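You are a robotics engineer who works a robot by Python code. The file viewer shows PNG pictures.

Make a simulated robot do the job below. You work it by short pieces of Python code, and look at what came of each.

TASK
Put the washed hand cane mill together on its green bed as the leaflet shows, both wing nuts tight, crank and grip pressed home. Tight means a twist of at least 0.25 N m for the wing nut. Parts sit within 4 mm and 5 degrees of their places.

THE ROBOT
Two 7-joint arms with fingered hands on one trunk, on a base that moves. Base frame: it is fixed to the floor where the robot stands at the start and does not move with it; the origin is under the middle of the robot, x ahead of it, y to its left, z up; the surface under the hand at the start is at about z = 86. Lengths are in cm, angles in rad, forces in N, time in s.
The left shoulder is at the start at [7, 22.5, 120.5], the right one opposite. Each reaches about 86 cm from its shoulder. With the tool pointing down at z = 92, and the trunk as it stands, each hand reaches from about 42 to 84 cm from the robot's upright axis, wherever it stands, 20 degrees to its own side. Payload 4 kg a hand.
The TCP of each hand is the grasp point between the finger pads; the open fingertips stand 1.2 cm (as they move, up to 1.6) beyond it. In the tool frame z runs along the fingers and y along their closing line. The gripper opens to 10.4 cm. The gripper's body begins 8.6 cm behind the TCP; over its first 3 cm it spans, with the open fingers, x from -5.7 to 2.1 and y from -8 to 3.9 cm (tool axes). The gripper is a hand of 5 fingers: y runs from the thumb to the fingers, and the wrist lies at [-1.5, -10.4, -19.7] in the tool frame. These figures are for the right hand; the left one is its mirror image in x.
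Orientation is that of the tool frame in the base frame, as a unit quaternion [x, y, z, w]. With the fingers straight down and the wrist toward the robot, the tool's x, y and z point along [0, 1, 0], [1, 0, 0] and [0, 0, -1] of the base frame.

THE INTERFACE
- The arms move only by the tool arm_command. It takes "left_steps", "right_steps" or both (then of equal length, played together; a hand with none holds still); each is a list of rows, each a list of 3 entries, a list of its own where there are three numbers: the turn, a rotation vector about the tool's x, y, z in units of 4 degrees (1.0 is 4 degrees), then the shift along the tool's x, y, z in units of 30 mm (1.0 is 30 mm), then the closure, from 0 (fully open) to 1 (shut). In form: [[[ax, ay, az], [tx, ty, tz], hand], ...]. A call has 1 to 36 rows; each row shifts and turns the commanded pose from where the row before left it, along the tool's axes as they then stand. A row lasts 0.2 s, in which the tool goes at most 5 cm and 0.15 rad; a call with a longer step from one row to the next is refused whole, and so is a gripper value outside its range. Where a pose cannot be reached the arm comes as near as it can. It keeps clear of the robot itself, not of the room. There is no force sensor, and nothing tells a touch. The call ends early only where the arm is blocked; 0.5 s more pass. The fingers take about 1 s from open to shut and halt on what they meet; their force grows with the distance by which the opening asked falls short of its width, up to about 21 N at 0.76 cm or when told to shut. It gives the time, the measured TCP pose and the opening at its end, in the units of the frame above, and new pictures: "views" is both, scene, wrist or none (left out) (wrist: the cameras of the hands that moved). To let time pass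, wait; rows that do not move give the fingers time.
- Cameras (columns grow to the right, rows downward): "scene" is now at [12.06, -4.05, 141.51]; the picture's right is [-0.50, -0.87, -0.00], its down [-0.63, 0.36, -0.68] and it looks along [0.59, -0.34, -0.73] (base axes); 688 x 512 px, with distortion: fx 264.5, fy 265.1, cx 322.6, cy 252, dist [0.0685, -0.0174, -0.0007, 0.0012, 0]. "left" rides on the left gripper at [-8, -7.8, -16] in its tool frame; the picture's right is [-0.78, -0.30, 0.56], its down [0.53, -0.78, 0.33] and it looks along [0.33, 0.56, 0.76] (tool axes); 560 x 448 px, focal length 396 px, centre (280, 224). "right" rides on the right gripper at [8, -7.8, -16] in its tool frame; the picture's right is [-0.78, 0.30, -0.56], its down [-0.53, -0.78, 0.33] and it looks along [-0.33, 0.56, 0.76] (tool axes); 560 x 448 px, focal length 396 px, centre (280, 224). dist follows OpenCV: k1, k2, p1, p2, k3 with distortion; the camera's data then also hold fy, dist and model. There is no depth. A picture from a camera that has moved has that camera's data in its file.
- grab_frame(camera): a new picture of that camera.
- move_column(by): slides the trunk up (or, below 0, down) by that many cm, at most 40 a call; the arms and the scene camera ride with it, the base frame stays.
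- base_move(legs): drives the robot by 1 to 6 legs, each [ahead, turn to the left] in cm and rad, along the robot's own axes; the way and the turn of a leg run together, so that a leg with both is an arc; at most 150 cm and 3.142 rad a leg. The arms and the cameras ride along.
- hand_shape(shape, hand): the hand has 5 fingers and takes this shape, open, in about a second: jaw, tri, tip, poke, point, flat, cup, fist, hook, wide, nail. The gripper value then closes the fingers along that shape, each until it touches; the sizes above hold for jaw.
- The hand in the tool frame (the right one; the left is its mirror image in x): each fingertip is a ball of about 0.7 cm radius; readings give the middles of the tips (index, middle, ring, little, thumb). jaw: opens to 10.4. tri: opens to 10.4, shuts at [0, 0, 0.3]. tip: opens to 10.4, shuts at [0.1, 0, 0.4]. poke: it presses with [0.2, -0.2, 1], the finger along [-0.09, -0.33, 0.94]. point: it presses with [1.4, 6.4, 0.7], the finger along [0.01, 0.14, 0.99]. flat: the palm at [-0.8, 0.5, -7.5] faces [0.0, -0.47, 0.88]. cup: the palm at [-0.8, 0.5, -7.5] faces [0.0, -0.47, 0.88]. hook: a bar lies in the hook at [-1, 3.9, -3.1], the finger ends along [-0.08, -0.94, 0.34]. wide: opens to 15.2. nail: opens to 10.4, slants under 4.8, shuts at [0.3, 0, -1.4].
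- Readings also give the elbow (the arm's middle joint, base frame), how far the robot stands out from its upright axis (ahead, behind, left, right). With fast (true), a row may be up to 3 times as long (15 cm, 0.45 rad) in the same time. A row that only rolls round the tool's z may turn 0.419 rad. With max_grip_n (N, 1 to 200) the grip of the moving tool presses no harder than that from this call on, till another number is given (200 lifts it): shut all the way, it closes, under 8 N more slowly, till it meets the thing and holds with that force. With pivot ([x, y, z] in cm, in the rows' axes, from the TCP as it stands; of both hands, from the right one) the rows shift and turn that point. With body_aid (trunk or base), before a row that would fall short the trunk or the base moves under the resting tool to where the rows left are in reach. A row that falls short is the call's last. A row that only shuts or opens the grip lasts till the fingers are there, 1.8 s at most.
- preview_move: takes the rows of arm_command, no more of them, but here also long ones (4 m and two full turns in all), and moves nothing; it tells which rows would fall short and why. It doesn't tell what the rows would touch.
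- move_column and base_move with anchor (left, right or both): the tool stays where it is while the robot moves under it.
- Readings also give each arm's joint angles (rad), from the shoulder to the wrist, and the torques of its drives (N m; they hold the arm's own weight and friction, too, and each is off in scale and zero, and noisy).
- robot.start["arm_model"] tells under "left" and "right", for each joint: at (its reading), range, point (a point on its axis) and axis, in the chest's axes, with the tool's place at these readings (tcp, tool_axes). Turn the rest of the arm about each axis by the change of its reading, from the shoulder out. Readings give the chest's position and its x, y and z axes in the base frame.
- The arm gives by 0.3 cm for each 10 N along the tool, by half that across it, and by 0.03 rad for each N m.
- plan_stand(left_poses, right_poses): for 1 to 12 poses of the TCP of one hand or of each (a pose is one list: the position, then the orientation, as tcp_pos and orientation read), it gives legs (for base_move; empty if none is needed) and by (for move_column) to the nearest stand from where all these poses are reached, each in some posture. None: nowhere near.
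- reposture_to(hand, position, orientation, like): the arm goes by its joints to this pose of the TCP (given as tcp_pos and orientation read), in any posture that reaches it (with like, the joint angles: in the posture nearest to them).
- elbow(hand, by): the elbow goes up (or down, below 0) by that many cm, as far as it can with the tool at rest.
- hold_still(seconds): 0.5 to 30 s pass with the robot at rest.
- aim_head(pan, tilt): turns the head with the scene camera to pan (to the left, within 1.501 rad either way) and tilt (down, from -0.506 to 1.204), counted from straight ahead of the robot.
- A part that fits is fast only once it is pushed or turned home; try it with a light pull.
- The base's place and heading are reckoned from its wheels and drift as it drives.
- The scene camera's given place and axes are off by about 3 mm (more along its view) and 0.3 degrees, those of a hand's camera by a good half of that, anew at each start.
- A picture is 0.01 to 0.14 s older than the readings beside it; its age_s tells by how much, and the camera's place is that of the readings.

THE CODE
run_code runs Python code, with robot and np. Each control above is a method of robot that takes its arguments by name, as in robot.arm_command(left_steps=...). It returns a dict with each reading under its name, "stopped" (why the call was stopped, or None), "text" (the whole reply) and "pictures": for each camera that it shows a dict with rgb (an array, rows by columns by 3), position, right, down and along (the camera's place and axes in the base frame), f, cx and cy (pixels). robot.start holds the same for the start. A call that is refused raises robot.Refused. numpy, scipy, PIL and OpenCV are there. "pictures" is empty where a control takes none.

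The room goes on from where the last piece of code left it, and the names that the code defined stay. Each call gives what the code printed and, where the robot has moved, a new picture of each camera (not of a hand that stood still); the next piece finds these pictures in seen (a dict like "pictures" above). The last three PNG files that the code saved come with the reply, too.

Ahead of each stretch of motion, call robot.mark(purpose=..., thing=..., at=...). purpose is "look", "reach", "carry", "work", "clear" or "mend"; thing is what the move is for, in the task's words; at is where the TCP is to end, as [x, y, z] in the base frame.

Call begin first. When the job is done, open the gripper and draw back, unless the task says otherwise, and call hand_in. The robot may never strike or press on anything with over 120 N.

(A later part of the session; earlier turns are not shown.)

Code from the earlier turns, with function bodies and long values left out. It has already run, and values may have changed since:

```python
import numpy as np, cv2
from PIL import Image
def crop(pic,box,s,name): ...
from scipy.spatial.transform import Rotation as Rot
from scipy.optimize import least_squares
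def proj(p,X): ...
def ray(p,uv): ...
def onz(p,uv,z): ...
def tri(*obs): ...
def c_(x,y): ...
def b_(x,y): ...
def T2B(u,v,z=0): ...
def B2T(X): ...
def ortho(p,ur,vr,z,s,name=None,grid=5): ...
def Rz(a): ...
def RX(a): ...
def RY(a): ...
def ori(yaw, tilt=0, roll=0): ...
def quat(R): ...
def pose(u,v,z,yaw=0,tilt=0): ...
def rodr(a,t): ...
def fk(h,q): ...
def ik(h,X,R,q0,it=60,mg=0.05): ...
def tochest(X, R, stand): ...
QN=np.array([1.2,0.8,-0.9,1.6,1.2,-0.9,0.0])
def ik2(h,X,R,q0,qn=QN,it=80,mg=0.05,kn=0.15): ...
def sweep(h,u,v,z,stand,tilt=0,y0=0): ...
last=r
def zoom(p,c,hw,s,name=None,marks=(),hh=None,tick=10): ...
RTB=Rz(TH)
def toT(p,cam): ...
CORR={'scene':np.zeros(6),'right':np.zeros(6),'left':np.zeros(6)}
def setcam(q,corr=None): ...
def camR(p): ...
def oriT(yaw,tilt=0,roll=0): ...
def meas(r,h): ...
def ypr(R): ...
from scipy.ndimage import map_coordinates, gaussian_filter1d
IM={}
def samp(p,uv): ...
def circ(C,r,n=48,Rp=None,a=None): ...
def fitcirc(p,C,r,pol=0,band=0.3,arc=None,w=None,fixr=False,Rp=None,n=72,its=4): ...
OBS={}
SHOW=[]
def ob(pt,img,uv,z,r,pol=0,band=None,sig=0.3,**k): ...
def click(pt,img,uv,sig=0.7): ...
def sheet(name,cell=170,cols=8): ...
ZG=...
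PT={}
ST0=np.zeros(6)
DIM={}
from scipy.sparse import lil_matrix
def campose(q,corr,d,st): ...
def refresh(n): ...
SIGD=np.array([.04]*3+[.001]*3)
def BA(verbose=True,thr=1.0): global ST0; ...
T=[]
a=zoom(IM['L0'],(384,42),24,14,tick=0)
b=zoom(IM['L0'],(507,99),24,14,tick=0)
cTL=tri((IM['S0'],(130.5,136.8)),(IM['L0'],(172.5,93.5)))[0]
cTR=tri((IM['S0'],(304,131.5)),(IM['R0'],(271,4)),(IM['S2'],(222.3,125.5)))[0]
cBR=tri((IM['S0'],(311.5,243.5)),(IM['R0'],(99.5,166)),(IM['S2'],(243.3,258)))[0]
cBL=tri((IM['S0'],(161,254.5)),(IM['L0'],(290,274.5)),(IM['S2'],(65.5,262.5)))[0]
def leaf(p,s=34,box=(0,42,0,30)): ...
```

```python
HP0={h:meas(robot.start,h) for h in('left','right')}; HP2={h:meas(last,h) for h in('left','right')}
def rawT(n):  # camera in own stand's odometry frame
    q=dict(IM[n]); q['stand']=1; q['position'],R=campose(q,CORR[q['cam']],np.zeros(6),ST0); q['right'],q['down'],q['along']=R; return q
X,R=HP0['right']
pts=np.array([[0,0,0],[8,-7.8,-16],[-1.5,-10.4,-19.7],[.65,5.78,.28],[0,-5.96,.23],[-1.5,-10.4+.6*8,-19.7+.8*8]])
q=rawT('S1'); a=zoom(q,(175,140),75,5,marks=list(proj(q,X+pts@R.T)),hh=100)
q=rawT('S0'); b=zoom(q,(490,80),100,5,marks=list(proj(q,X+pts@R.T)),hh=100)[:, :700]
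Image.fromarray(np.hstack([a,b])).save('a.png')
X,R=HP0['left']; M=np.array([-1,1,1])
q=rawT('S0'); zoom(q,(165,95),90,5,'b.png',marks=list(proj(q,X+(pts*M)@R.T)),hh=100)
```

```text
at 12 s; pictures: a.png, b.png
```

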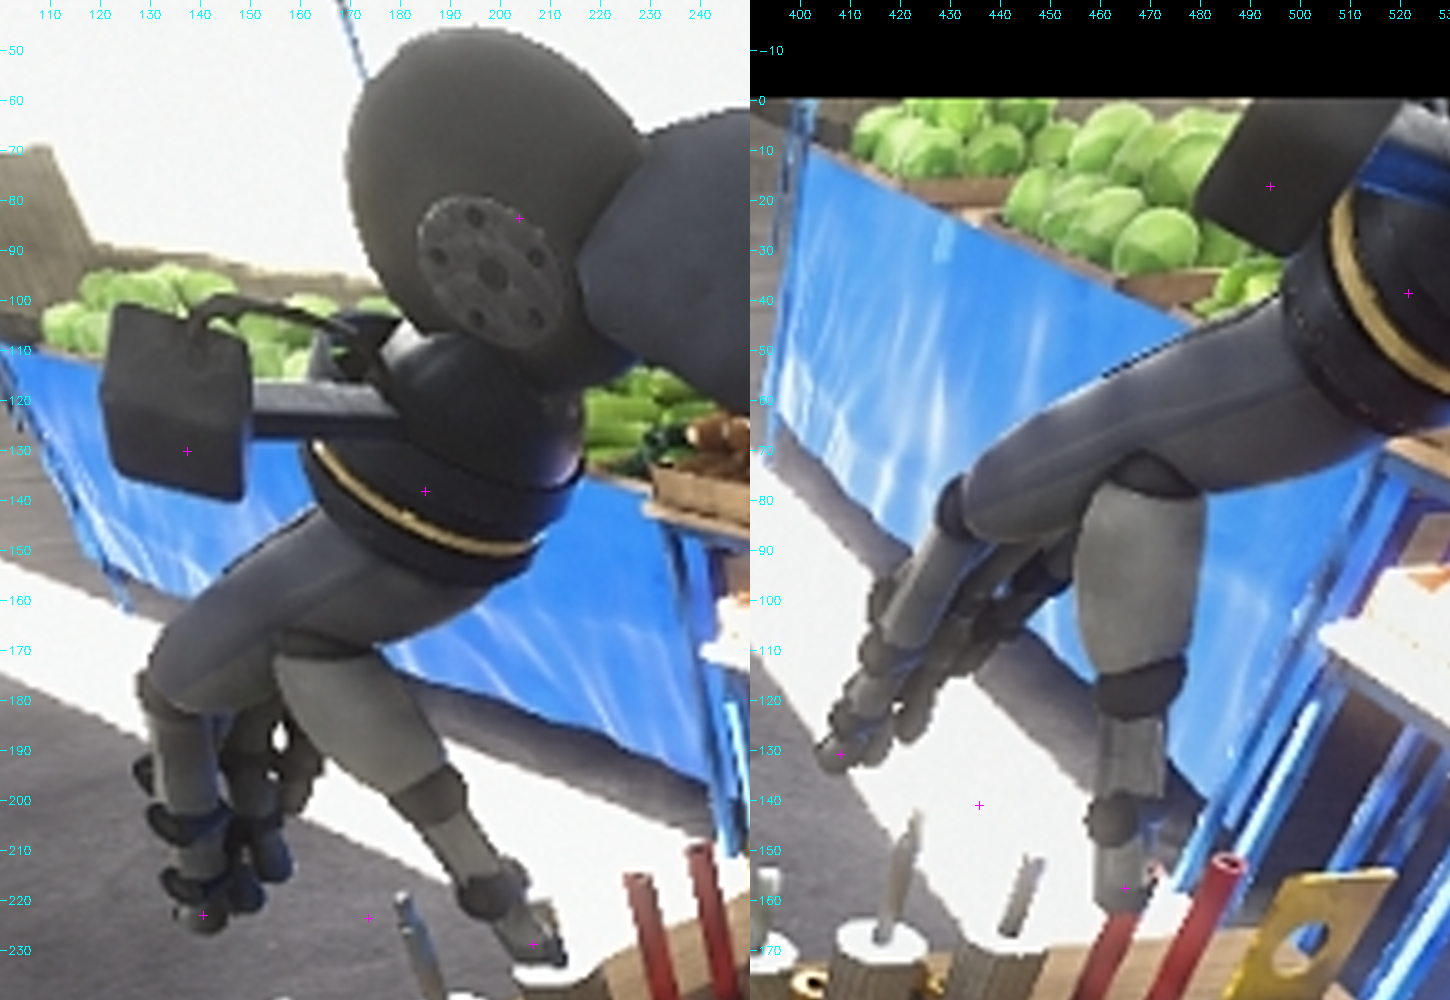

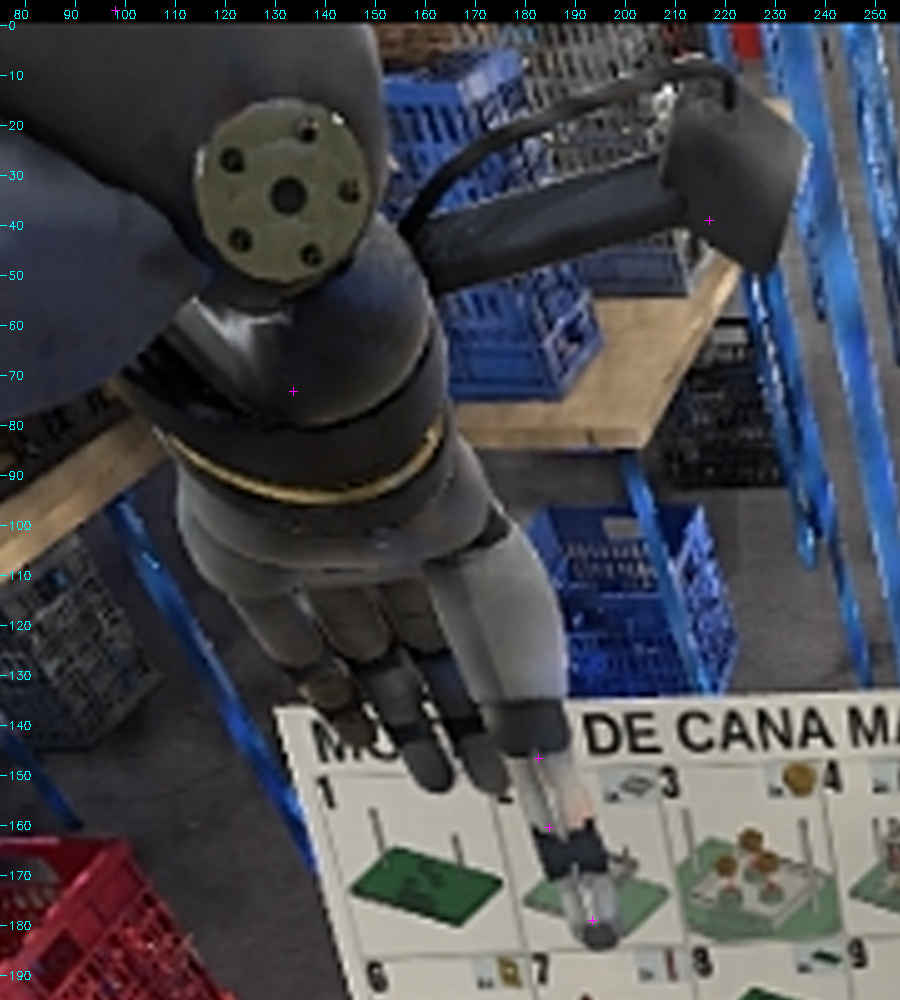

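```python
from scipy.spatial.transform import Slerp
CMD={h:meas(last,h) for h in('left','right')}; GR={'left':0.,'right':0.}
def cl(w): return float(np.clip(1-w/10.4,0,1))
def rv(R): return Rot.from_matrix(R).as_rotvec()
def W(X,R=None,g=None,v=4.0,b=0.0,w=0.14): return dict(X=np.array(X,float),R=R,g=g,v=v,b=b,w=w)
def plan(h,wps,acc=1.2,start=None):
    X0,R0_=start or CMD[h]; N=[dict(X=X0,R=R0_,g=GR[h],b=0)]
    for w in wps:
        w=dict(w); w['R']=N[-1]['R'] if w['R'] is None else w['R']; w['g']=N[-1]['g'] if w['g'] is None else w['g']; N.append(w)
    n=len(N)-1; s=np.linspace(0,n,n*200+1)
    def lin(t):
        i=min(int(t),n-1); a=t-i
        return N[i]['X']*(1-a)+N[i+1]['X']*a
    Ls=[max(np.linalg.norm(N[i+1]['X']-N[i]['X']),1e-6) for i in range(n)]
    X=np.array([lin(t) for t in s]); I=np.minimum(s.astype(int),n-1)
    for k in range(1,n):
        b=N[k]['b']
        if b>0:
            a0=min(b/Ls[k-1],0.5); a1=min(b/Ls[k],0.5); P0,P1,P2=lin(k-a0),N[k]['X'],lin(k+a1)
            m=(s>=k-a0)&(s<=k+a1); t=np.where(s[m]<k,(s[m]-k+a0)/a0/2,0.5+(s[m]-k)/a1/2)[:,None]
            X[m]=(1-t)**2*P0+2*t*(1-t)*P1+t*t*P2
    sl=Slerp(np.arange(n+1),Rot.from_matrix([a['R'] for a in N])); Rs=sl(s); G=np.interp(s,np.arange(n+1),[a['g'] for a in N])
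    dx=np.linalg.norm(np.diff(X,axis=0),axis=1); da=(Rs[:-1].inv()*Rs[1:]).magnitude()
    V=np.array([N[i+1]['v'] for i in I[:-1]]); Wm=np.array([N[i+1]['w'] for i in I[:-1]])
    d=np.maximum(np.maximum(dx,da*V/Wm),1e-6); v=V.copy()
    v[0]=min(v[0],0.6); v[-1]=min(v[-1],0.6)
    for k in range(1,n):
        if N[k]['b']==0:
            u0=(N[k]['X']-N[k-1]['X'])/Ls[k-1]; u1=(N[k+1]['X']-N[k]['X'])/Ls[k]
            if u0@u1<0.8: v[k*200]=min(v[k*200],0.5)
    for i in range(1,len(v)): v[i]=min(v[i],np.sqrt(v[i-1]**2+2*acc*d[i]))
    for i in range(len(v)-2,-1,-1): v[i]=min(v[i],np.sqrt(v[i+1]**2+2*acc*d[i]))
    tt=np.r_[0,np.cumsum(d/v)]; m=max(1,int(np.ceil(tt[-1]-1e-6))); ss=np.interp(np.arange(1,m+1)*tt[-1]/m,tt,s)
    return [(np.array([np.interp(t,s,X[:,k]) for k in range(3)]),sl(min(t,n)).as_matrix(),float(np.interp(t,s,G))) for t in ss]
def torows(h,ps,start=None):
    X,R=start or CMD[h]; rows=[]
    for X1,R1,g in ps:
        rows.append([(rv(R.T@R1)/np.radians(4)).tolist(),(R.T@(X1-X)/3).tolist(),float(np.clip(g,0,1))]); X,R=X1,R1
    return rows
def status(r,hs=('left','right')):
    for h in hs:
        X,R=meas(r,h); print(h,'X',X,'ypr',ypr(R),'err',X-CMD[h][0],np.degrees(rv(R@CMD[h][1].T)),'w',r[h+'_grip_width'],'q',np.array(r[h+'_joint angles']))
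    print('t',r['clock'],'chest',B2T(r['chest position']),'stopped',r['stopped'])
LOG=[]
def run(right=None,left=None,quiet=False,**k):
    global last
    P_={h:list(p) for h,p in(('right',right),('left',left)) if p}; n=max(len(p) for p in P_.values())
    for p in P_.values(): p+= [p[-1]]*(n-len(p))
    for i in range(0,n,36):
        r=robot.arm_command(**{h+'_steps':torows(h,p[i:i+36]) for h,p in P_.items()},**k); last=r
        for h,p in P_.items(): X,R,g=p[i:i+36][-1]; CMD[h]=(X,R); GR[h]=g
        LOG.append({a:b for a,b in r.items() if a!='pictures'})
        if r['stopped']:
            print('STOPPED',r['stopped']); print(r['text']); status(r,P_)
            for h in P_: CMD[h]=meas(r,h)
            raise RuntimeError('stopped')
    if not quiet: status(r,P_)
    return r
def prev(h,ps,step=None):
    step=step or max(1,int(np.ceil(len(ps)/34))); q=ps[step-1::step]
    if q[-1] is not ps[-1]: q.append(ps[-1])
    t=robot.preview_move(**{h+'_steps':torows(h,q)})['text'].split('\n'); print(h,len(ps),'rows:',[a for a in t if 'fingertips' not in a])
def grip(h,g,n=1,**k): return run(**{h:[(CMD[h][0],CMD[h][1],g)]*n},**k)
def chest(r=None):
    r=r or last; return RTB.T@np.array(r['chest position']), RTB.T@np.array(r['chest axes']).T
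def myik(h,X,R,q0=QN,dz=0):
    pc,Rc=chest(); q,ok=ik(h,Rc.T@(np.array(X)-pc-[0,0,dz]),Rc.T@R,q0,200); return q,ok,Rc@fk(h,q)[2][3]+pc+[0,0,dz]
def repost(h,X,R,like):
    global last
    r=robot.reposture_to(hand=h,position=(RTB@X).tolist(),orientation=quat(RTB@R),like=list(map(float,like))); last=r; CMD[h]=(np.array(X,float),R); status(r,[h]); return r
def mark(p,t,X): robot.mark(purpose=p,thing=t,at=np.round(RTB@np.array(X,float),1).tolist())
def snap(cam,name):
    r=robot.grab_frame(camera=cam); IM[name]=toT(r['pictures'][cam],cam); IM[name]['stand']=1
    if cam!='scene': IM[name]['tool']=meas(last,cam)
    return IM[name]
def keep(cam,name,src=None):
    IM[name]=toT((src or seen)[cam],cam); IM[name]['stand']=1
    if cam!='scene': IM[name]['tool']=meas(last,cam)
    return IM[name]
def seg(a,b,r0,r1,n): return [(*(np.array(a)*(1-t)+np.array(b)*t),r0*(1-t)+r1*t) for t in np.linspace(0,1,n)]
def handsph(h,w):
    s=[(8.4,-8.4,-17,2.7)]+seg((2,-7.5,-16.5),(8,-8,-16.5),1,1,5)+seg((-1.5,-13.4,-23.7),(-1.5,-10.4,-19.7),4.5,4.5,3)+seg((-1.5,-8,-16.5),(-1.5,-5.6,-13.3),4,4,3)
    for x in(0.4,-1.7,-3.8): s+=seg((x,-4,-11.5),(x,1.9,-8.5),2,2,5)
    s+=seg((0.5,-2.5,-8.5),(0,-w/2-1.3,-3),1.9,1.1,5)+seg((0,-w/2-1.3,-3),(0,-w/2-.7,.3),1.1,.75,4)
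    for x,z in((.7,.4),(-1.1,.4),(-2.8,0),(-4.4,-1.5)): s+=seg((x,2.6,-7.5),(x,w/4+3.2,-3.5+z),1.1,1,4)+seg((x,w/4+3.2,-3.5+z),(x,w/2+.7,z),1,.7,5)
    s=np.array(s)
    if h=='left': s[:,0]*=-1
    return s
CYL={'rodL':(*PT['rodL'],.5),'rodR':(*PT['rodR'],.5)}
for k in('r1','r2','r3'): CYL[k]=(*PT[k],2.8); CYL[k+'t']=(*PT[k+'t'],.7)
for k in('sl1','sl2'): CYL[k]=(*PT[k],.95)
CYL['grip']=(*PT['grip'],1.3)
for i,v in enumerate(np.linspace(-63.5,-70,8)): CYL['feed%d'%i]=(87.8,v,99,.4)
def clear(h,ps,w=4,skip=(),top=3):
    s=handsph(h,w); out={}
    ex=(cTR-cTL)/np.linalg.norm(cTR-cTL); ey=(cBL-cTL)/np.linalg.norm(cBL-cTL)
    for i,p in enumerate(ps):
        C=p[0]+s[:,:3]@p[1].T; D={}
        for k,(u,v,z,r) in CYL.items():
            if k in skip: continue
            a=np.hypot(C[:,0]-u,C[:,1]-v)-r; b=C[:,2]-z
            D[k]=np.where((a<0)&(b<0),np.maximum(a,b),np.hypot(np.maximum(a,0),np.maximum(b,0)))-s[:,3]
        d=C-cTL; D['leaflet']=np.linalg.norm(d-np.clip(d@ex,0,42)[:,None]*ex-np.clip(d@ey,0,30)[:,None]*ey,axis=1)-s[:,3]
        for k,d in D.items():
            if k not in out or d.min()<out[k][0]: out[k]=(round(float(d.min()),1),i,np.round(s[d.argmin(),:3]).astype(int).tolist())
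    return sorted(out.items(),key=lambda a:a[1][0])[:top]
for n,h,X,R in [('traypick','right',(82.2,-20.3,87.3),oriT(24,8)),('trayput','right',(63,-25.4,89.3),oriT(90.5,8)),('trayput15','right',(63,-25.4,89.3),oriT(90.5,15)),('B','left',(61,9.3,87.8),oriT(-10)),
   ('bB','left',(63.1,-15.9,90.3),oriT(8)),('bF','left',(55.7,-15.9,90.3),oriT(-22)),('bR','left',(59.4,-20.6,90.3),oriT(-10)),('C','left',(45.8,15.5,87.8),oriT(-10)),('A','left',(60.3,31.9,87.8),oriT(0))]:
    print(n,myik(h,X,R),clear(h,[(np.array(X),R)],3))
```

```text
traypick (array([ 0.97,  0.48, -1.11,  1.45,  0.56, -1.  ,  0.7 ]), True, array([ 52.53, -52.06, 104.21])) [('r1', (1.9, 0, [-4, 2, -8])), ('r1t', (3.9, 0, [-4, 2, -8])), ('rodR', (5.1, 0, [-2, -13, -24]))]
trayput (array([ 0.87,  0.89, -1.07,  1.85,  1.62, -0.97, -0.7 ]), True, array([ 46.77, -63.89, 106.8 ])) [('rodR', (0.8, 0, [0, -1, -10])), ('rodL', (12.5, 0, [1, 4, -3])), ('r1', (16.2, 0, [-4, -1, -10]))]
trayput15 (array([ 0.79,  0.91, -1.01,  1.83,  1.75, -0.89, -0.85]), True, array([ 45.24, -64.84, 105.99])) [('rodR', (0.8, 0, [0, 0, -9])), ('rodL', (13.0, 0, [1, 4, -3])), ('r1', (16.1, 0, [-4, -1, -10]))]
B (array([ 0.8 ,  1.05, -1.06,  2.02,  0.81, -1.01,  0.64]), True, array([ 26.13,  31.22, 108.63])) [('leaflet', (1.9, 0, [3, 2, 0])), ('rodL', (10.2, 0, [-8, -8, -17])), ('rodR', (28.4, 0, [-8, -8, -17]))]
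bB (array([ 0.93,  0.25, -1.24,  1.9 ,  0.36, -1.73,  1.27]), True, array([ 42.54,  12.3 , 101.58])) [('rodL', (1.8, 0, [4, -3, -11])), ('rodR', (2.8, 0, [-8, -8, -17])), ('leaflet', (9.1, 0, [4, 4, -5]))]
bF (array([ 0.91,  0.47, -1.29,  2.18,  0.52, -1.48,  0.95]), True, array([ 39.33,  18.6 , 102.28])) [('rodL', (2.0, 0, [4, 0, -9])), ('rodR', (8.5, 0, [-1, 4, -3])), ('leaflet', (13.0, 0, [4, 2, -2]))]
bR (array([ 0.94,  0.24, -1.3 ,  1.98,  0.42, -1.62,  1.12]), True, array([ 42.76,  11.89, 101.65])) [('rodR', (4.5, 0, [0, 2, -8])), ('rodL', (5.8, 0, [4, -3, -11])), ('leaflet', (15.3, 0, [4, 2, -2]))]
C (array([ 0.5 ,  1.64, -1.07,  2.36,  0.68, -0.61,  0.82]), True, array([ 12.57,  34.2 , 121.28])) [('leaflet', (15.5, 0, [3, 4, -4])), ('rodL', (22.8, 0, [-1, 4, -3])), ('rodR', (40.3, 0, [-8, -8, -17]))]
A (array([ 0.72,  1.32, -0.94,  1.62,  1.3 , -0.74,  0.12]), True, array([ 19.43,  33.88, 113.8 ])) [('leaflet', (2.7, 0, [-1, 4, -3])), ('rodL', (29.4, 0, [-8, -8, -17])), ('rodR', (48.9, 0, [-8, -8, -17]))]
at 12 s; pictures: none, as the robot has not moved
```

```python
def jpath(h,q0,q1,n=30):
    pc,Rc=chest(); out=[]
    for t in np.linspace(0,1,n):
        x,R,_,_=fk(h,np.array(q0)*(1-t)+np.array(q1)*t); out.append((Rc@x+pc,Rc@R,0))
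    return out
XL,RL=np.array([57,9.3,102.]),oriT(-10); qL,ok,el=myik('left',XL,RL); print(qL,ok,el)
ps=jpath('left',last['left_joint angles'],qL); print(np.array([p[0] for p in ps[::4]]),clear('left',ps,10.4))
XR,RR=np.array([75,-21,104.]),oriT(24,8); qR,ok,el=myik('right',XR,RR); print(qR,ok,el)
ps=jpath('right',last['right_joint angles'],qR); print(np.array([p[0] for p in ps[::4]]),clear('right',ps,10.4))
```

```text
[ 1.05  1.19 -0.93  2.24  1.13 -1.29  0.65] True [ 24.89  33.25 114.58]
[[ 73.1  -16.34 119.4 ]
 [ 68.31 -24.69 119.54]
 [ 65.32 -27.09 127.61]
 [ 67.7  -21.44 135.76]
 [ 73.17 -10.86 136.54]
 [ 76.19  -0.53 128.33]
 [ 72.3    6.14 115.36]
 [ 60.79   8.97 103.98]] [('leaflet', (6.1, 26, [1, 6, 0])), ('rodL', (14.2, 21, [-8, -8, -17])), ('rodR', (16.1, 6, [4, 6, -2]))]
[ 1.21  0.6  -1.05  1.87  0.77 -1.41  0.83] True [ 54.44 -55.35 111.31]
[[ 61.04 -55.9  121.81]
 [ 63.7  -56.66 117.5 ]
 [ 66.6  -55.19 113.01]
 [ 69.53 -51.57 108.97]
 [ 72.16 -46.11 105.83]
 [ 74.16 -39.23 103.87]
 [ 75.26 -31.41 103.18]
 [ 75.21 -23.11 103.7 ]] [('r2t', (4.2, 23, [-4, 6, -2])), ('r1t', (4.6, 25, [-3, 6, 0])), ('r3t', (6.9, 19, [-4, 6, -2]))]
at 12 s; pictures: none, as the robot has not moved
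```

```python
mark('reach','bush',XL); repost('left',XL,RL,qL)
XR=np.array([75,-21,106.]); qR=myik('right',XR,RR)[0]
mark('reach','tray',XR); repost('right',XR,RR,qR)
r=robot.hand_shape(shape='tri',hand='right'); last=r; print(r['right_fingertips'],r['right_grip_width']); status(r)
```

```text
left X [ 56.98   9.27 102.  ] ypr [-9.85 -0.05 -0.1 ] err [-0.02 -0.03  0.  ] [-0.09  0.07  0.15] w 10.39 q [ 1.03  1.18 -0.91  2.25  1.12 -1.29  0.66]
t 16.0 chest [ 14.56 -21.69 120.56] stopped None
right X [ 74.91 -21.06 106.09] ypr [23.55  8.27  0.05] err [-0.09 -0.06  0.09] [ 0.15 -0.23 -0.45] w 10.39 q [ 1.25  0.6  -1.04  1.86  0.8  -1.45  0.83]
t 19.4 chest [ 14.48 -21.77 120.44] stopped None
[[0.84, 5.72, 0.35], [-0.89, 5.89, 0.38], [-2.52, -0.75, -5.21], [-3.63, -0.85, -5.63], [-0.02, -5.96, 0.23]] 10.21
left X [ 56.94   9.21 101.97] ypr [-9.85 -0.05 -0.1 ] err [-0.06 -0.09 -0.03] [-0.09  0.07  0.15] w 10.39 q [ 1.03  1.18 -0.9   2.24  1.13 -1.31  0.65]
right X [ 74.93 -21.04 106.06] ypr [23.55  8.27  0.05] err [-0.07 -0.04  0.06] [ 0.15 -0.23 -0.45] w 10.21 q [ 1.25  0.6  -1.04  1.86  0.8  -1.44  0.83]
t 20.2 chest [ 14.5  -21.75 120.44] stopped None
at 20 s; pictures: scene, right, left
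```

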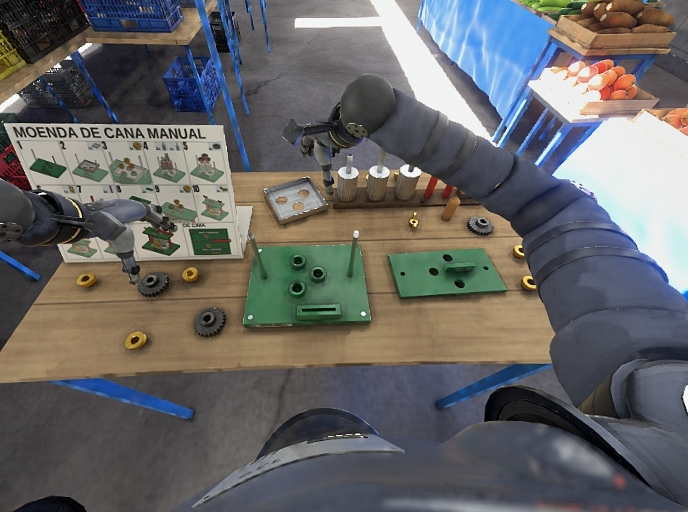

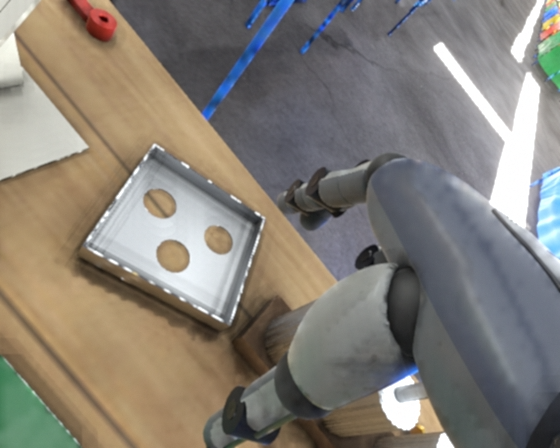

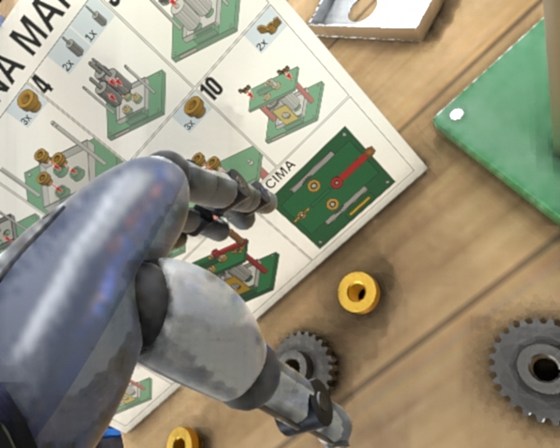

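```python
keep('right','R3'); keep('left','L3'); keep('scene','S3')
SPEC={k:dict(r=.5,pol=-1,w=[1,0,0]) for k in('sBL','sBR','sFL','sFR')}
SPEC.update({k:dict(r=1.1,pol=1) for k in('bB','bR','bF','p1','p2','p3')}); SPEC.update({k:dict(r=1.75,pol=1,w=[-.5,0,1]) for k in('t1','t2','t3')})
SPEC.update({k:dict(r=.48,pol=1) for k in('pl','pr')}); SPEC.update({k:dict(r=1.7,pol=-1,w=[.5,.5,-1],band=.3) for k in 'ABCDEF'})
def auto(img,pts,**kk):
    for k in pts:
        s=dict(SPEC[k]); s.update(kk); r=s.pop('r'); pol=s.pop('pol'); ob(k,img,proj(IM[img],PT[k]),PT[k][2],r,pol,**s)
auto('R3',['t1','t2','t3']); auto('L3',['sBL','B']); auto('L0',['A','B'])
auto('S3',['sFL','sFR','bB','bR','bF','t1','t2','t3','p1','p2','p3','pl','pr'])
sheet('a.png')
zoom(IM['R3'],(175,235),105,6,'b.png',marks=[proj(IM['R3'],PT['tc%d'%i]) for i in(1,2,3,4)])
zoom(IM['L3'],(420,340),140,5,'c.png',hh=90)
```

```text
t1       R3   [87.83 -9.79 86.28] r 1.767 mad 0.011 n 72 [159.82 202.78]
t2       R3   [ 90.83 -16.49  86.28] r 1.757 mad 0.011 n 72 [218.32 239.17]
t3       R3   [ 85.05 -15.05  86.28] r 1.756 mad 0.008 n 72 [173.06 255.35]
sBL      L3   [67.41 -6.   88.17] r 0.536 mad 0.009 n 72 [456.08 113.66]
B        L3   [61.06  9.48 87.97] r 1.682 mad 0.009 n 66 [356.09 291.25]
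A        L0   [60.32 31.92 87.81] r 1.648 mad 0.019 n 58 [336.79 307.11]
B        L0   [60.98  9.3  87.97] r 1.688 mad 0.021 n 72 [537.06 286.82]
sFL      S3   [49.66 -6.28 88.17] r 0.492 mad 0.016 n 72 [249.89 316.68]
sFR      S3   [ 49.85 -30.14  88.17] r 0.490 mad 0.020 n 72 [362.9  313.34]
bB       S3   [ 63.1  -15.86  89.48] r 1.086 mad 0.035 n 72 [297.45 259.96]
bR       S3   [ 59.41 -20.61  89.48] r 1.146 mad 0.030 n 72 [317.48 272.66]
bF       S3   [ 55.65 -15.95  89.48] r 1.135 mad 0.019 n 72 [296.64 287.41]
t1       S3   [87.77 -9.82 86.28] r 1.778 mad 0.055 n 72 [281.12 200.06]
t2       S3   [ 90.87 -16.49  86.28] r 1.796 mad 0.034 n 72 [303.33 192.99]
t3       S3   [ 85.09 -15.02  86.28] r 1.770 mad 0.042 n 72 [297.98 206.01]
p1       S3   [ 60.77 -48.32  87.16] r 1.097 mad 0.026 n 72 [433.25 271.2 ]
p2       S3   [ 64.77 -52.78  87.16] r 1.095 mad 0.018 n 72 [447.08 257.36]
p3       S3   [ 57.36 -53.26  87.16] r 1.094 mad 0.014 n 71 [459.25 283.35]
pl       S3   [ 60.31 -40.9   87.16] r 0.515 mad 0.020 n 72 [402.36 273.3 ]
pr       S3   [ 61.52 -60.77  87.15] r 0.500 mad 0.011 n 72 [485.54 267.81]
at 20 s; pictures: a.png, b.png, c.png
```

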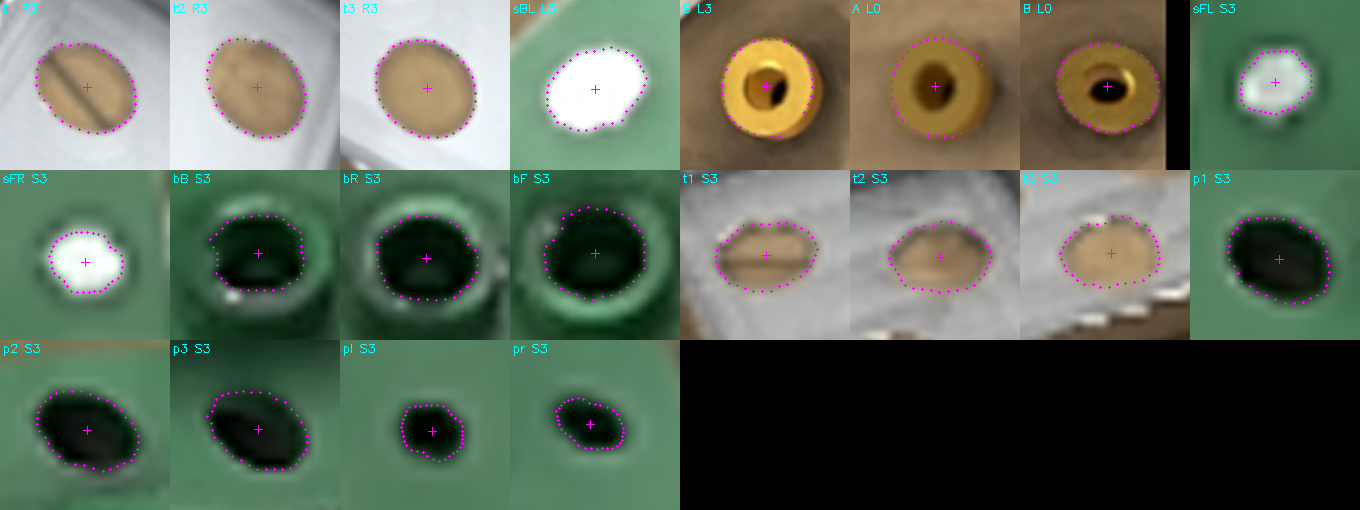

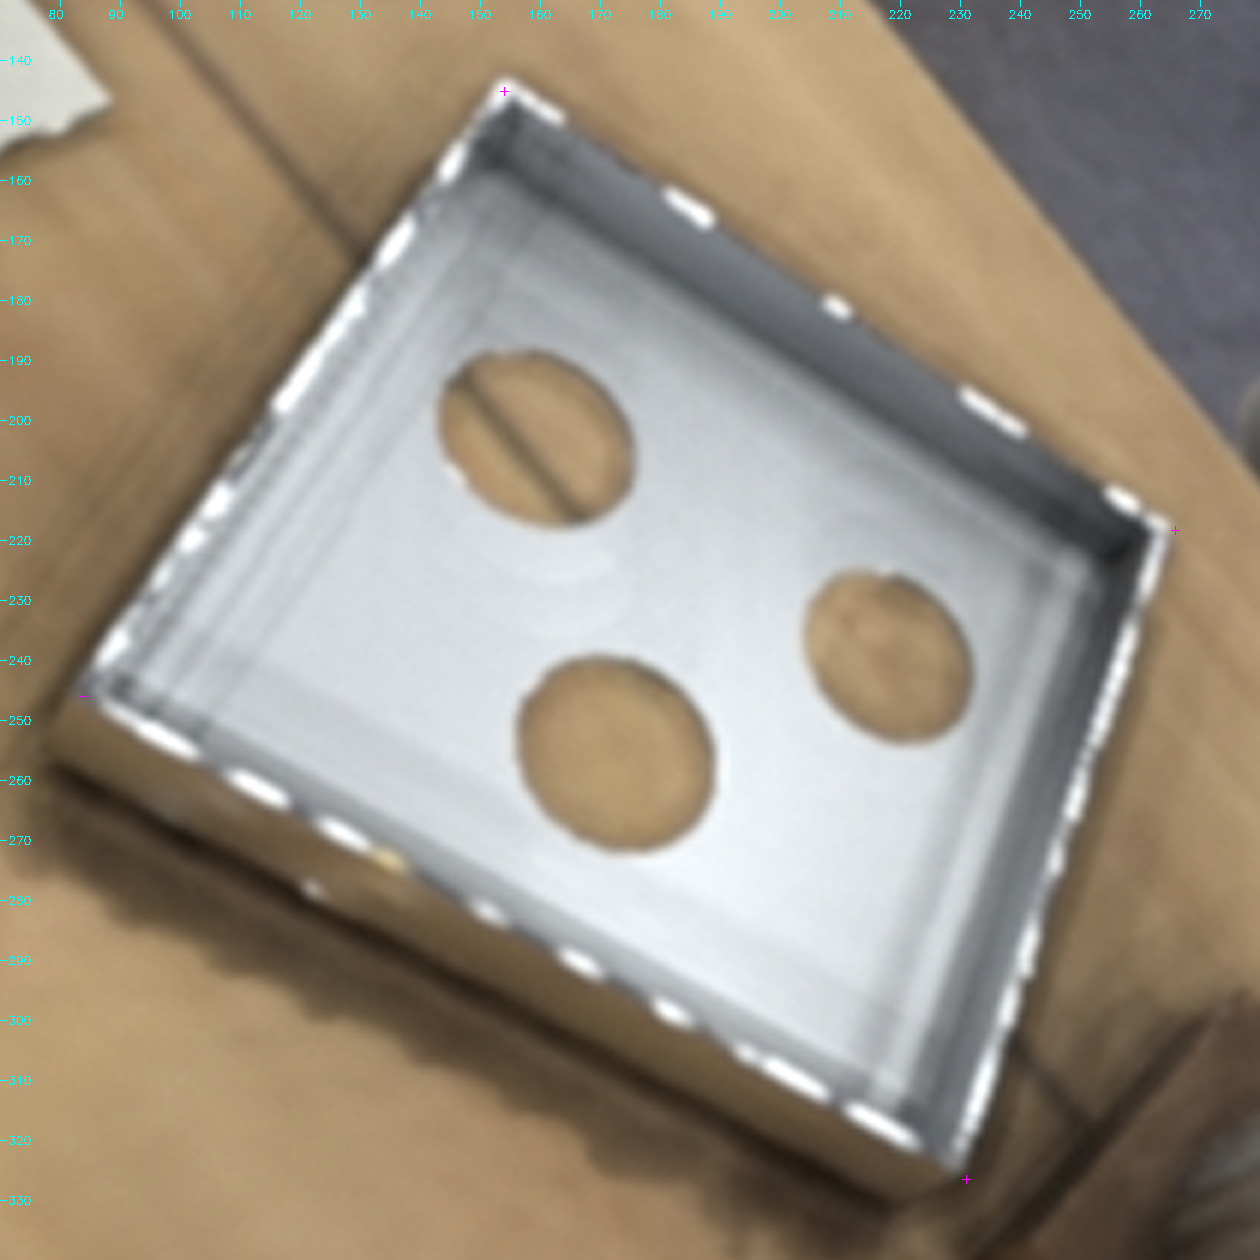

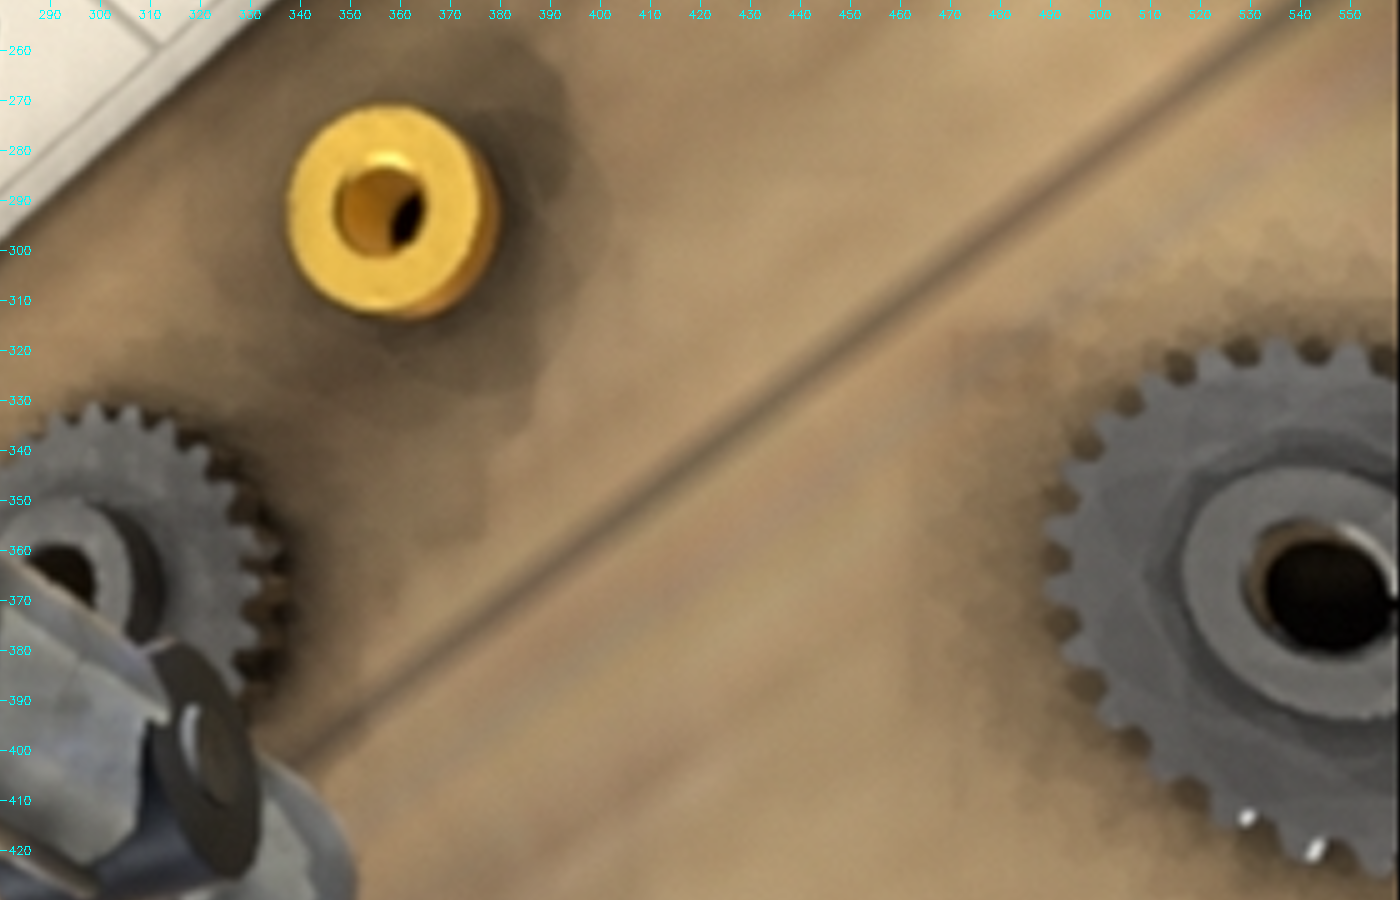

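```python
for k,uv in [('tc1',(154.3,143.3)),('tc2',(265,217)),('tc3',(230,325)),('tc4',(83,245.5))]: click(k,'R3',uv)
BA(['t1','t2','t3','bB','bR','bF','B','tc1','tc2','tc3','tc4','sBL'])
def handsph(h,w,shape='tri'):
    s=[(8.4,-8.4,-17,2.7)]+seg((2,-7.5,-16.5),(8,-8,-16.5),1,1,5)+seg((-1.5,-13.4,-23.7),(-1.5,-10.4,-19.7),4.5,4.5,3)+seg((-1.5,-8,-16.5),(-1.5,-5.6,-13.3),4,4,3)
    for x in(0.4,-1.7,-3.8): s+=seg((x,-4,-11.5),(x,1.9,-8.5),2,2,5)
    s+=seg((0.5,-2.5,-8.5),(0,-w/2-1.3,-3),1.9,1.1,5)+seg((0,-w/2-1.3,-3),(0,-w/2-.7,.3),1.1,.75,4)
    for x,z in((.85,.4),(-.9,.4)): s+=seg((x,2.6,-7.5),(x,w/4+3.2,-3.5+z),1.1,1,4)+seg((x,w/4+3.2,-3.5+z),(x,w/2+.7,z),1,.7,5)
    for x,z in((-2.6,-5.2),(-4,-5.6)): s+=seg((x,2.6,-7.5),(x,2,z+2),1.1,1,4)+seg((x,2,z+2),(x,-.8,z),1,.7,4)
    s=np.array(s)
    if h=='left': s[:,0]*=-1
    return s
e=(PT['tc3']-PT['tc4']); e/=np.linalg.norm(e); nrm=np.array([-e[1],e[0],0]); 
e2=PT['t2']-PT['t1']; yawT=np.degrees(np.arctan2(e2[1],e2[0]))+90; print('yaw',np.degrees(np.arctan2(nrm[1],nrm[0])),yawT)
Xg=(PT['tc3']+PT['tc4'])/2+e*3.8+nrm*0.12; Xg[2]=87.65; Rg=oriT(yawT,8); print(Xg)
ps=plan('right',[W(Xg+[-0.5,0,8],Rg,cl(3.5),b=4),W(Xg+[0,0,3.5],Rg,cl(3),v=2.5)]); prev('right',ps); print(clear('right',ps))
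mark('reach','tray',Xg); r=run(ps); print(r['right_fingertips'])
```

```text
rms 0.38
scene [-0.02  0.23 -0.8 ] [ 0.26 -0.07 -0.04] +- [0.14 0.16 0.14] [0.12 0.1  0.09]
right [ 0.12 -0.15  0.11] [-0.04 -0.05 -0.05] +- [0.11 0.11 0.13] [0.12 0.11 0.1 ]
left [ 0.18  0.01 -0.02] [-0.03 -0.1  -0.06] +- [0.11 0.11 0.13] [0.13 0.13 0.11]
sBL    [67.4  -6.08 88.11] [0.12 0.11 0.15] 5 []
bB     [ 63.17 -15.89  89.41] [0.13 0.11 0.18] 4 []
bR     [ 59.5  -20.63  89.41] [0.13 0.11 0.18] 4 []
bF     [ 55.75 -15.91  89.41] [0.12 0.11 0.18] 4 []
t1     [87.96 -9.84 86.22] [0.15 0.12 0.19] 6 []
t2     [ 90.95 -16.57  86.22] [0.16 0.12 0.19] 6 []
t3     [ 85.16 -15.11  86.22] [0.14 0.12 0.19] 6 []
B      [61.06  9.39 87.95] [0.13 0.1  0.2 ] 5 []
tc1    [90.71 -4.53 88.15] [0.19 0.14 0.22] 4 []
tc2    [ 96.95 -17.97  88.16] [0.22 0.14 0.22] 4 []
tc3    [ 83.88 -23.84  88.15] [0.16 0.13 0.22] 4 []
tc4    [ 77.88 -10.3   88.15] [0.14 0.12 0.22] 4 [('R0', [0.0, -2.3])]
yaw 23.897641119320014 23.98998249067769
[ 82.52 -20.49  87.65]
right 8 rows: ['every row is in reach']
[('r1', (2.3, 7, [-4, 2, -5])), ('r1t', (3.6, 7, [-4, 2, -8])), ('rodR', (7.9, 7, [-2, -12, -22]))]
right X [ 82.64 -20.51  91.15] ypr [23.63  8.27  0.04] err [ 0.11 -0.01  0.  ] [ 0.15 -0.23 -0.36] w 2.75 q [ 1.06  0.51 -1.14  1.49  0.63 -1.05  0.72]
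t 22.5 chest [ 14.5  -21.75 120.41] stopped None
[[0.96, 2.13, 0.41], [-0.83, 2.07, 0.47], [-2.42, -0.7, -5.46], [-3.7, -0.82, -6.13], [-0.01, -2.09, 0.35]]
at 22 s; pictures: scene, right
```

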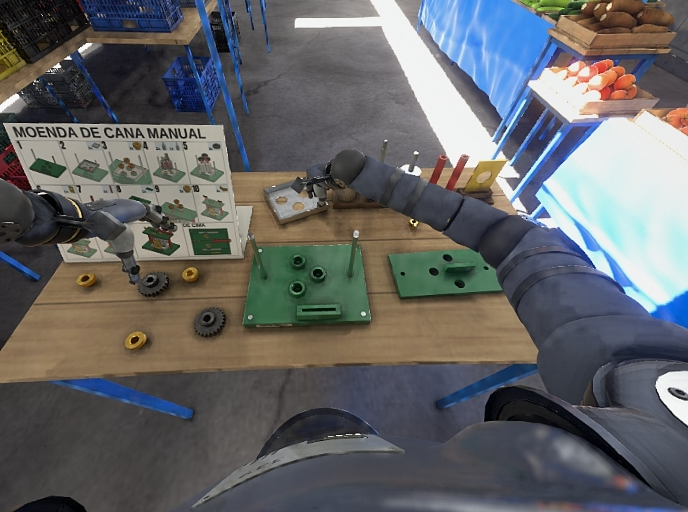

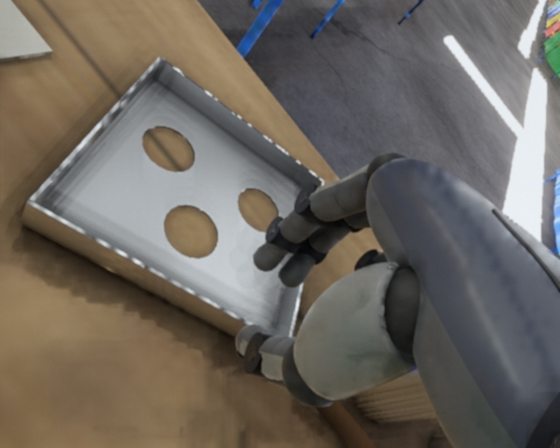

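```python
keep('right','R4'); auto('R4',['t1','t2','t3']); SHOW.clear()
BA(['t1','t2','t3','bB','bR','bF','tc3','tc4'])
def sync(h,g=1.0):
    X,R=meas(last,h); X0,R0_=CMD[h]; CMD[h]=(X0+g*(X-X0),Rot.from_rotvec(g*rv(R@R0_.T)).as_matrix()@R0_)
sync('right',0.8); sync('left')
Xg=(PT['tc3']+PT['tc4'])/2+e*3.8+nrm*0.15; Xg[2]=PT['t3'][2]+1.45; print(Xg)
r=run(plan('right',[W(Xg,Rg,cl(2.4),v=1.2)]))
r=grip('right',1.0); print(r['right_fingertips'])
```

```text
t1       R4   [87.93 -9.91 86.22] r 1.784 mad 0.010 n 72 [169.17 148.14]
t2       R4   [ 90.94 -16.66  86.22] r 1.776 mad 0.007 n 62 [258.86 209.26]
t3       R4   [ 85.13 -15.2   86.22] r 1.779 mad 0.006 n 72 [191.64 230.49]
rms 0.38
scene [-0.01  0.23 -0.78] [ 0.26 -0.09 -0.04] +- [0.14 0.16 0.14] [0.12 0.1  0.09]
right [ 0.09 -0.19  0.12] [ 0.01 -0.07 -0.03] +- [0.11 0.11 0.13] [0.11 0.1  0.1 ]
left [ 0.2  -0.   -0.02] [-0.02 -0.12 -0.08] +- [0.11 0.11 0.13] [0.12 0.13 0.11]
bB     [ 63.16 -15.92  89.42] [0.13 0.11 0.17] 4 []
bR     [ 59.5  -20.65  89.42] [0.12 0.11 0.17] 4 []
bF     [ 55.75 -15.94  89.42] [0.12 0.11 0.17] 4 []
t1     [87.92 -9.87 86.24] [0.14 0.11 0.16] 7 []
t2     [ 90.92 -16.61  86.24] [0.15 0.12 0.16] 7 []
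t3     [ 85.13 -15.15  86.24] [0.13 0.11 0.16] 7 []
tc3    [ 83.85 -23.86  88.16] [0.16 0.12 0.21] 4 []
tc4    [ 77.86 -10.33  88.16] [0.14 0.12 0.21] 4 [('R0', [0.0, -2.3])]
[ 82.53 -20.51  87.69]
right X [ 82.51 -20.63  87.64] ypr [24.11  8.03  0.09] err [-0.02 -0.12 -0.05] [0.09 0.01 0.13] w 2.37 q [ 1.01  0.5  -1.15  1.45  0.59 -0.98  0.72]
t 23.9 chest [ 14.49 -21.75 120.41] stopped None
right X [ 82.5  -20.6   87.65] ypr [24.28  8.03  0.08] err [-0.04 -0.1  -0.04] [0.08 0.01 0.3 ] w 0.0 q [ 1.01  0.5  -1.15  1.45  0.59 -0.98  0.72]
t 25.2 chest [ 14.5  -21.75 120.41] stopped None
[[0.77, 0.48, 0.36], [-0.89, 0.56, 0.35], [-2.5, -0.63, -5.69], [-3.78, -0.81, -6.31], [0.03, -0.77, 0.3]]
at 25 s; pictures: scene, right
```

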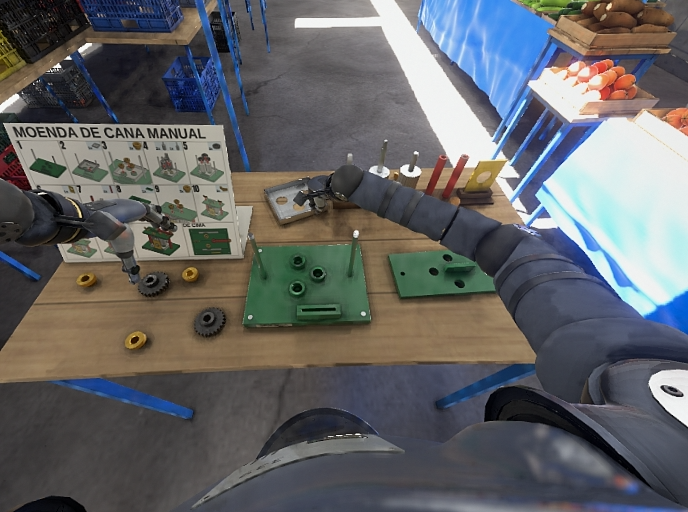

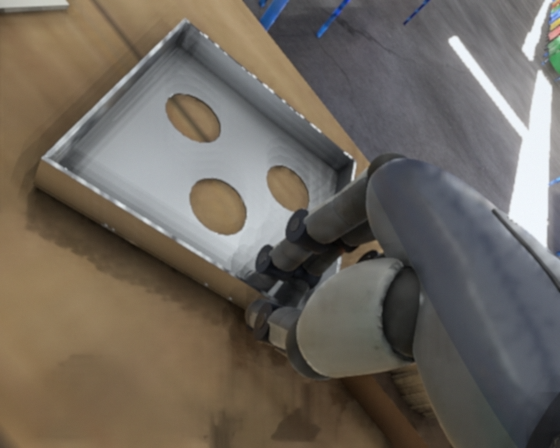

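```python
keep('right','R5')
mark('carry','tray',(63.3,-25.3,89.5))
r=run(plan('right',[W(CMD['right'][0]+[-1,0,5],v=1.5)])); print(r['right_fingertips'])
snap('right','R6'); snap('scene','S6')
def m_circ(C,r,pol=0,w=None,arc=(0,360),n=40,Rp=None):
    a=np.radians(np.linspace(arc[0],arc[1],n,endpoint=False)); Rp=np.eye(3) if Rp is None else Rp
    d=np.stack([np.cos(a),np.sin(a),0*a],-1)@Rp.T; t=np.stack([-np.sin(a),np.cos(a),0*a],-1)@Rp.T
    return [(np.array(C)+r*d[i],t[i],d[i],pol,w) for i in range(n)]
def m_line(A,B,n=15,out=None,pol=0,w=None,tr=(0.05,0.95)):
    A=np.array(A,float);B=np.array(B,float); t=(B-A)/np.linalg.norm(B-A)
    return [(A+(B-A)*s,t,np.zeros(3) if out is None else np.array(out,float),pol,w) for s in np.linspace(tr[0],tr[1],n)]
def edges(p,M,X,R,band):
    Pw=X+np.array([m[0] for m in M])@R.T; T=np.array([m[1] for m in M])@R.T; O=np.array([m[2] for m in M])@R.T
    uv=proj(p,Pw); t=proj(p,Pw+0.01*T)-uv; t/=np.linalg.norm(t,axis=1)[:,None]+1e-12; n=np.stack([t[:,1],-t[:,0]],1)
    n*=np.where(((proj(p,Pw+0.01*O)-uv)*n).sum(1)<0,-1,1)[:,None]
    s=np.arange(-band-2,band+2.01,0.25); I=sum(samp(p,uv[:,None]+s[None,:,None]*n[:,None]+k*t[:,None]) for k in(-0.7,0,0.7))/3
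    g=gaussian_filter1d(I,2.5,axis=1,order=1,mode='nearest')*4
    sc=np.array([np.linalg.norm(g[i],axis=-1)/1.7 if m[3]==0 else m[3]*(g[i]@np.array(m[4] if m[4] is not None else [.33,.34,.33])) for i,m in enumerate(M)])
    s2=sc*(np.abs(s)<=band)*np.exp(-0.5*(s/(band*1.2))**2); k=np.clip(s2.argmax(1),1,len(s)-2); i=np.arange(len(M)); y0,y1,y2=sc[i,k-1],sc[i,k],sc[i,k+1]
    d=s[k]+0.25*np.clip(0.5*(y0-y2)/np.minimum(y0-2*y1+y2,-1e-9),-2,2)
    H,Wd=p['rgb'].shape[:2]; ok=(y1>2.5)&(np.abs(d)<band-0.1)&(uv[:,0]>2)&(uv[:,1]>2)&(uv[:,0]<Wd-3)&(uv[:,1]<H-3)
    return uv+d[:,None]*n,n,ok
def fitmodel(views,X,R,sig=(1,1,1,.2,.2,.2),bands=(6,4,3,2,2),name=None,spx=0.5,zs=None):
    """views: list of (img, model or fn(p,X,R)). prior sig about the start pose (table axes)"""
    X0=np.array(X,float); R00=R; x=np.zeros(6); sig=np.array(sig,float)
    pose=lambda x:(X0+x[:3],cv2.Rodrigues(x[3:].copy())[0]@R00)
    for b in bands:
        X,R=pose(x); D=[]
        for p,M in views:
            p=IM[p] if isinstance(p,str) else p; M=M(p,X,R) if callable(M) else M
            E,n,ok=edges(p,M,X,R,b); D.append((p,np.array([m[0] for m in M])[ok],E[ok],n[ok],np.array([m[0] for m in M])))
        def f(x):
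            X,R=pose(x); r=np.concatenate([((proj(p,X+Pm@R.T)-E)*n).sum(1) for p,Pm,E,n,_ in D])/spx; k=max(b/4,0.4)/spx
            return np.r_[np.sign(r)*k*np.sqrt(np.log1p((r/k)**2))*0.5,x/sig]
        o=least_squares(f,x,x_scale=np.minimum(sig,[.1,.1,.1,.02,.02,.02])); x=o.x
    X,R=pose(x); sd=np.sqrt(np.diag(np.linalg.inv(o.jac.T@o.jac)))
    res=np.concatenate([((proj(p,X+Pm@R.T)-E)*n).sum(1) for p,Pm,E,n,_ in D])
    print('fit',X,'ypr',Rot.from_matrix(R).as_euler('ZYX',degrees=True),'sd',sd[:3],np.degrees(sd[3:]),'mad %.2f n %d/%d'%(np.median(np.abs(res)),len(res),sum(len(d[4]) for d in D)))
    if name:
        T=[]
        for p,Pm,E,n,Pa in D:
            uv=proj(p,X+Pa@R.T); uv=uv[(uv[:,0]>-20)&(uv[:,1]>-20)&(uv[:,0]<700)&(uv[:,1]<530)]; c=(uv.min(0)+uv.max(0))/2; hw=(uv.max(0)-uv.min(0)).max()/2*1.15+(zs or 8); sz=900 if len(D)==1 else 1400//len(D)
            T.append(zoom(p,c,hw,sz/2/hw*1.01,marks=[uv],tick=0)[:sz,:sz])
        Image.fromarray(np.hstack(T)).save(name)
    return X,R
def frame3(a,b,c):  # origin: mean; x from a to b
    o=(a+b+c)/3; x=b-a; return o,Rz(np.arctan2(x[1],x[0]))
Xt0,Rt0=frame3(PT['t1'],PT['t2'],PT['t3']); loc=lambda k:Rt0.T@(PT[k]-Xt0)
TRAYP={k:loc(k) for k in('t1','t2','t3','tc1','tc2','tc3','tc4')}; print(TRAYP)
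TRAY=sum([m_circ(TRAYP[k],1.77) for k in('t1','t2','t3')],[])
X5,R5=fitmodel([('R5',TRAY)],Xt0,Rt0); print(Xt0)
Xa,Ra=IM['R5']['tool']; Xb,Rb=IM['R6']['tool']; Xp=Xb+Rb@Ra.T@(X5-Xa); Rp=Rb@Ra.T@R5
zoom(IM['R6'],(200,180),180,3.5,'a.png',marks=[proj(IM['R6'],Xp+np.array([m[0] for m in TRAY])@Rp.T)]+[proj(IM['R6'],Xp+Rp@TRAYP['tc%d'%i]) for i in(1,2,3,4)])
```

```text
right X [ 81.5  -20.51  92.71] ypr [24.11  7.87  0.09] err [-0.03 -0.01  0.02] [0.02 0.16 0.13] w 0.0 q [ 1.08  0.53 -1.14  1.55  0.65 -1.09  0.73]
t 26.6 chest [ 14.51 -21.75 120.45] stopped None
[[1.16, 0.32, 0.45], [-1.3, 0.46, 0.33], [-2.42, -0.6, -6.47], [-3.7, -0.46, -7.06], [-0.07, -0.7, 0.16]]
{'t1': array([-3.68,  1.57, -0.  ]), 't2': array([ 3.69,  1.57, -0.  ]), 't3': array([-0.  , -3.13,  0.  ]), 'tc1': array([-7.41,  6.24,  1.92]), 'tc2': array([7.39, 6.47, 1.92]), 'tc3': array([ 7.44, -7.84,  1.92]), 'tc4': array([-7.36, -7.81,  1.92])}
fit [ 87.86 -13.98  86.23] ypr [-66.48  -0.     0.17] sd [0.06 0.02 0.06] [0.26 0.31 0.22] mad 0.20 n 118/120
[ 87.99 -13.88  86.24]
at 27 s; pictures: scene, right, a.png
```

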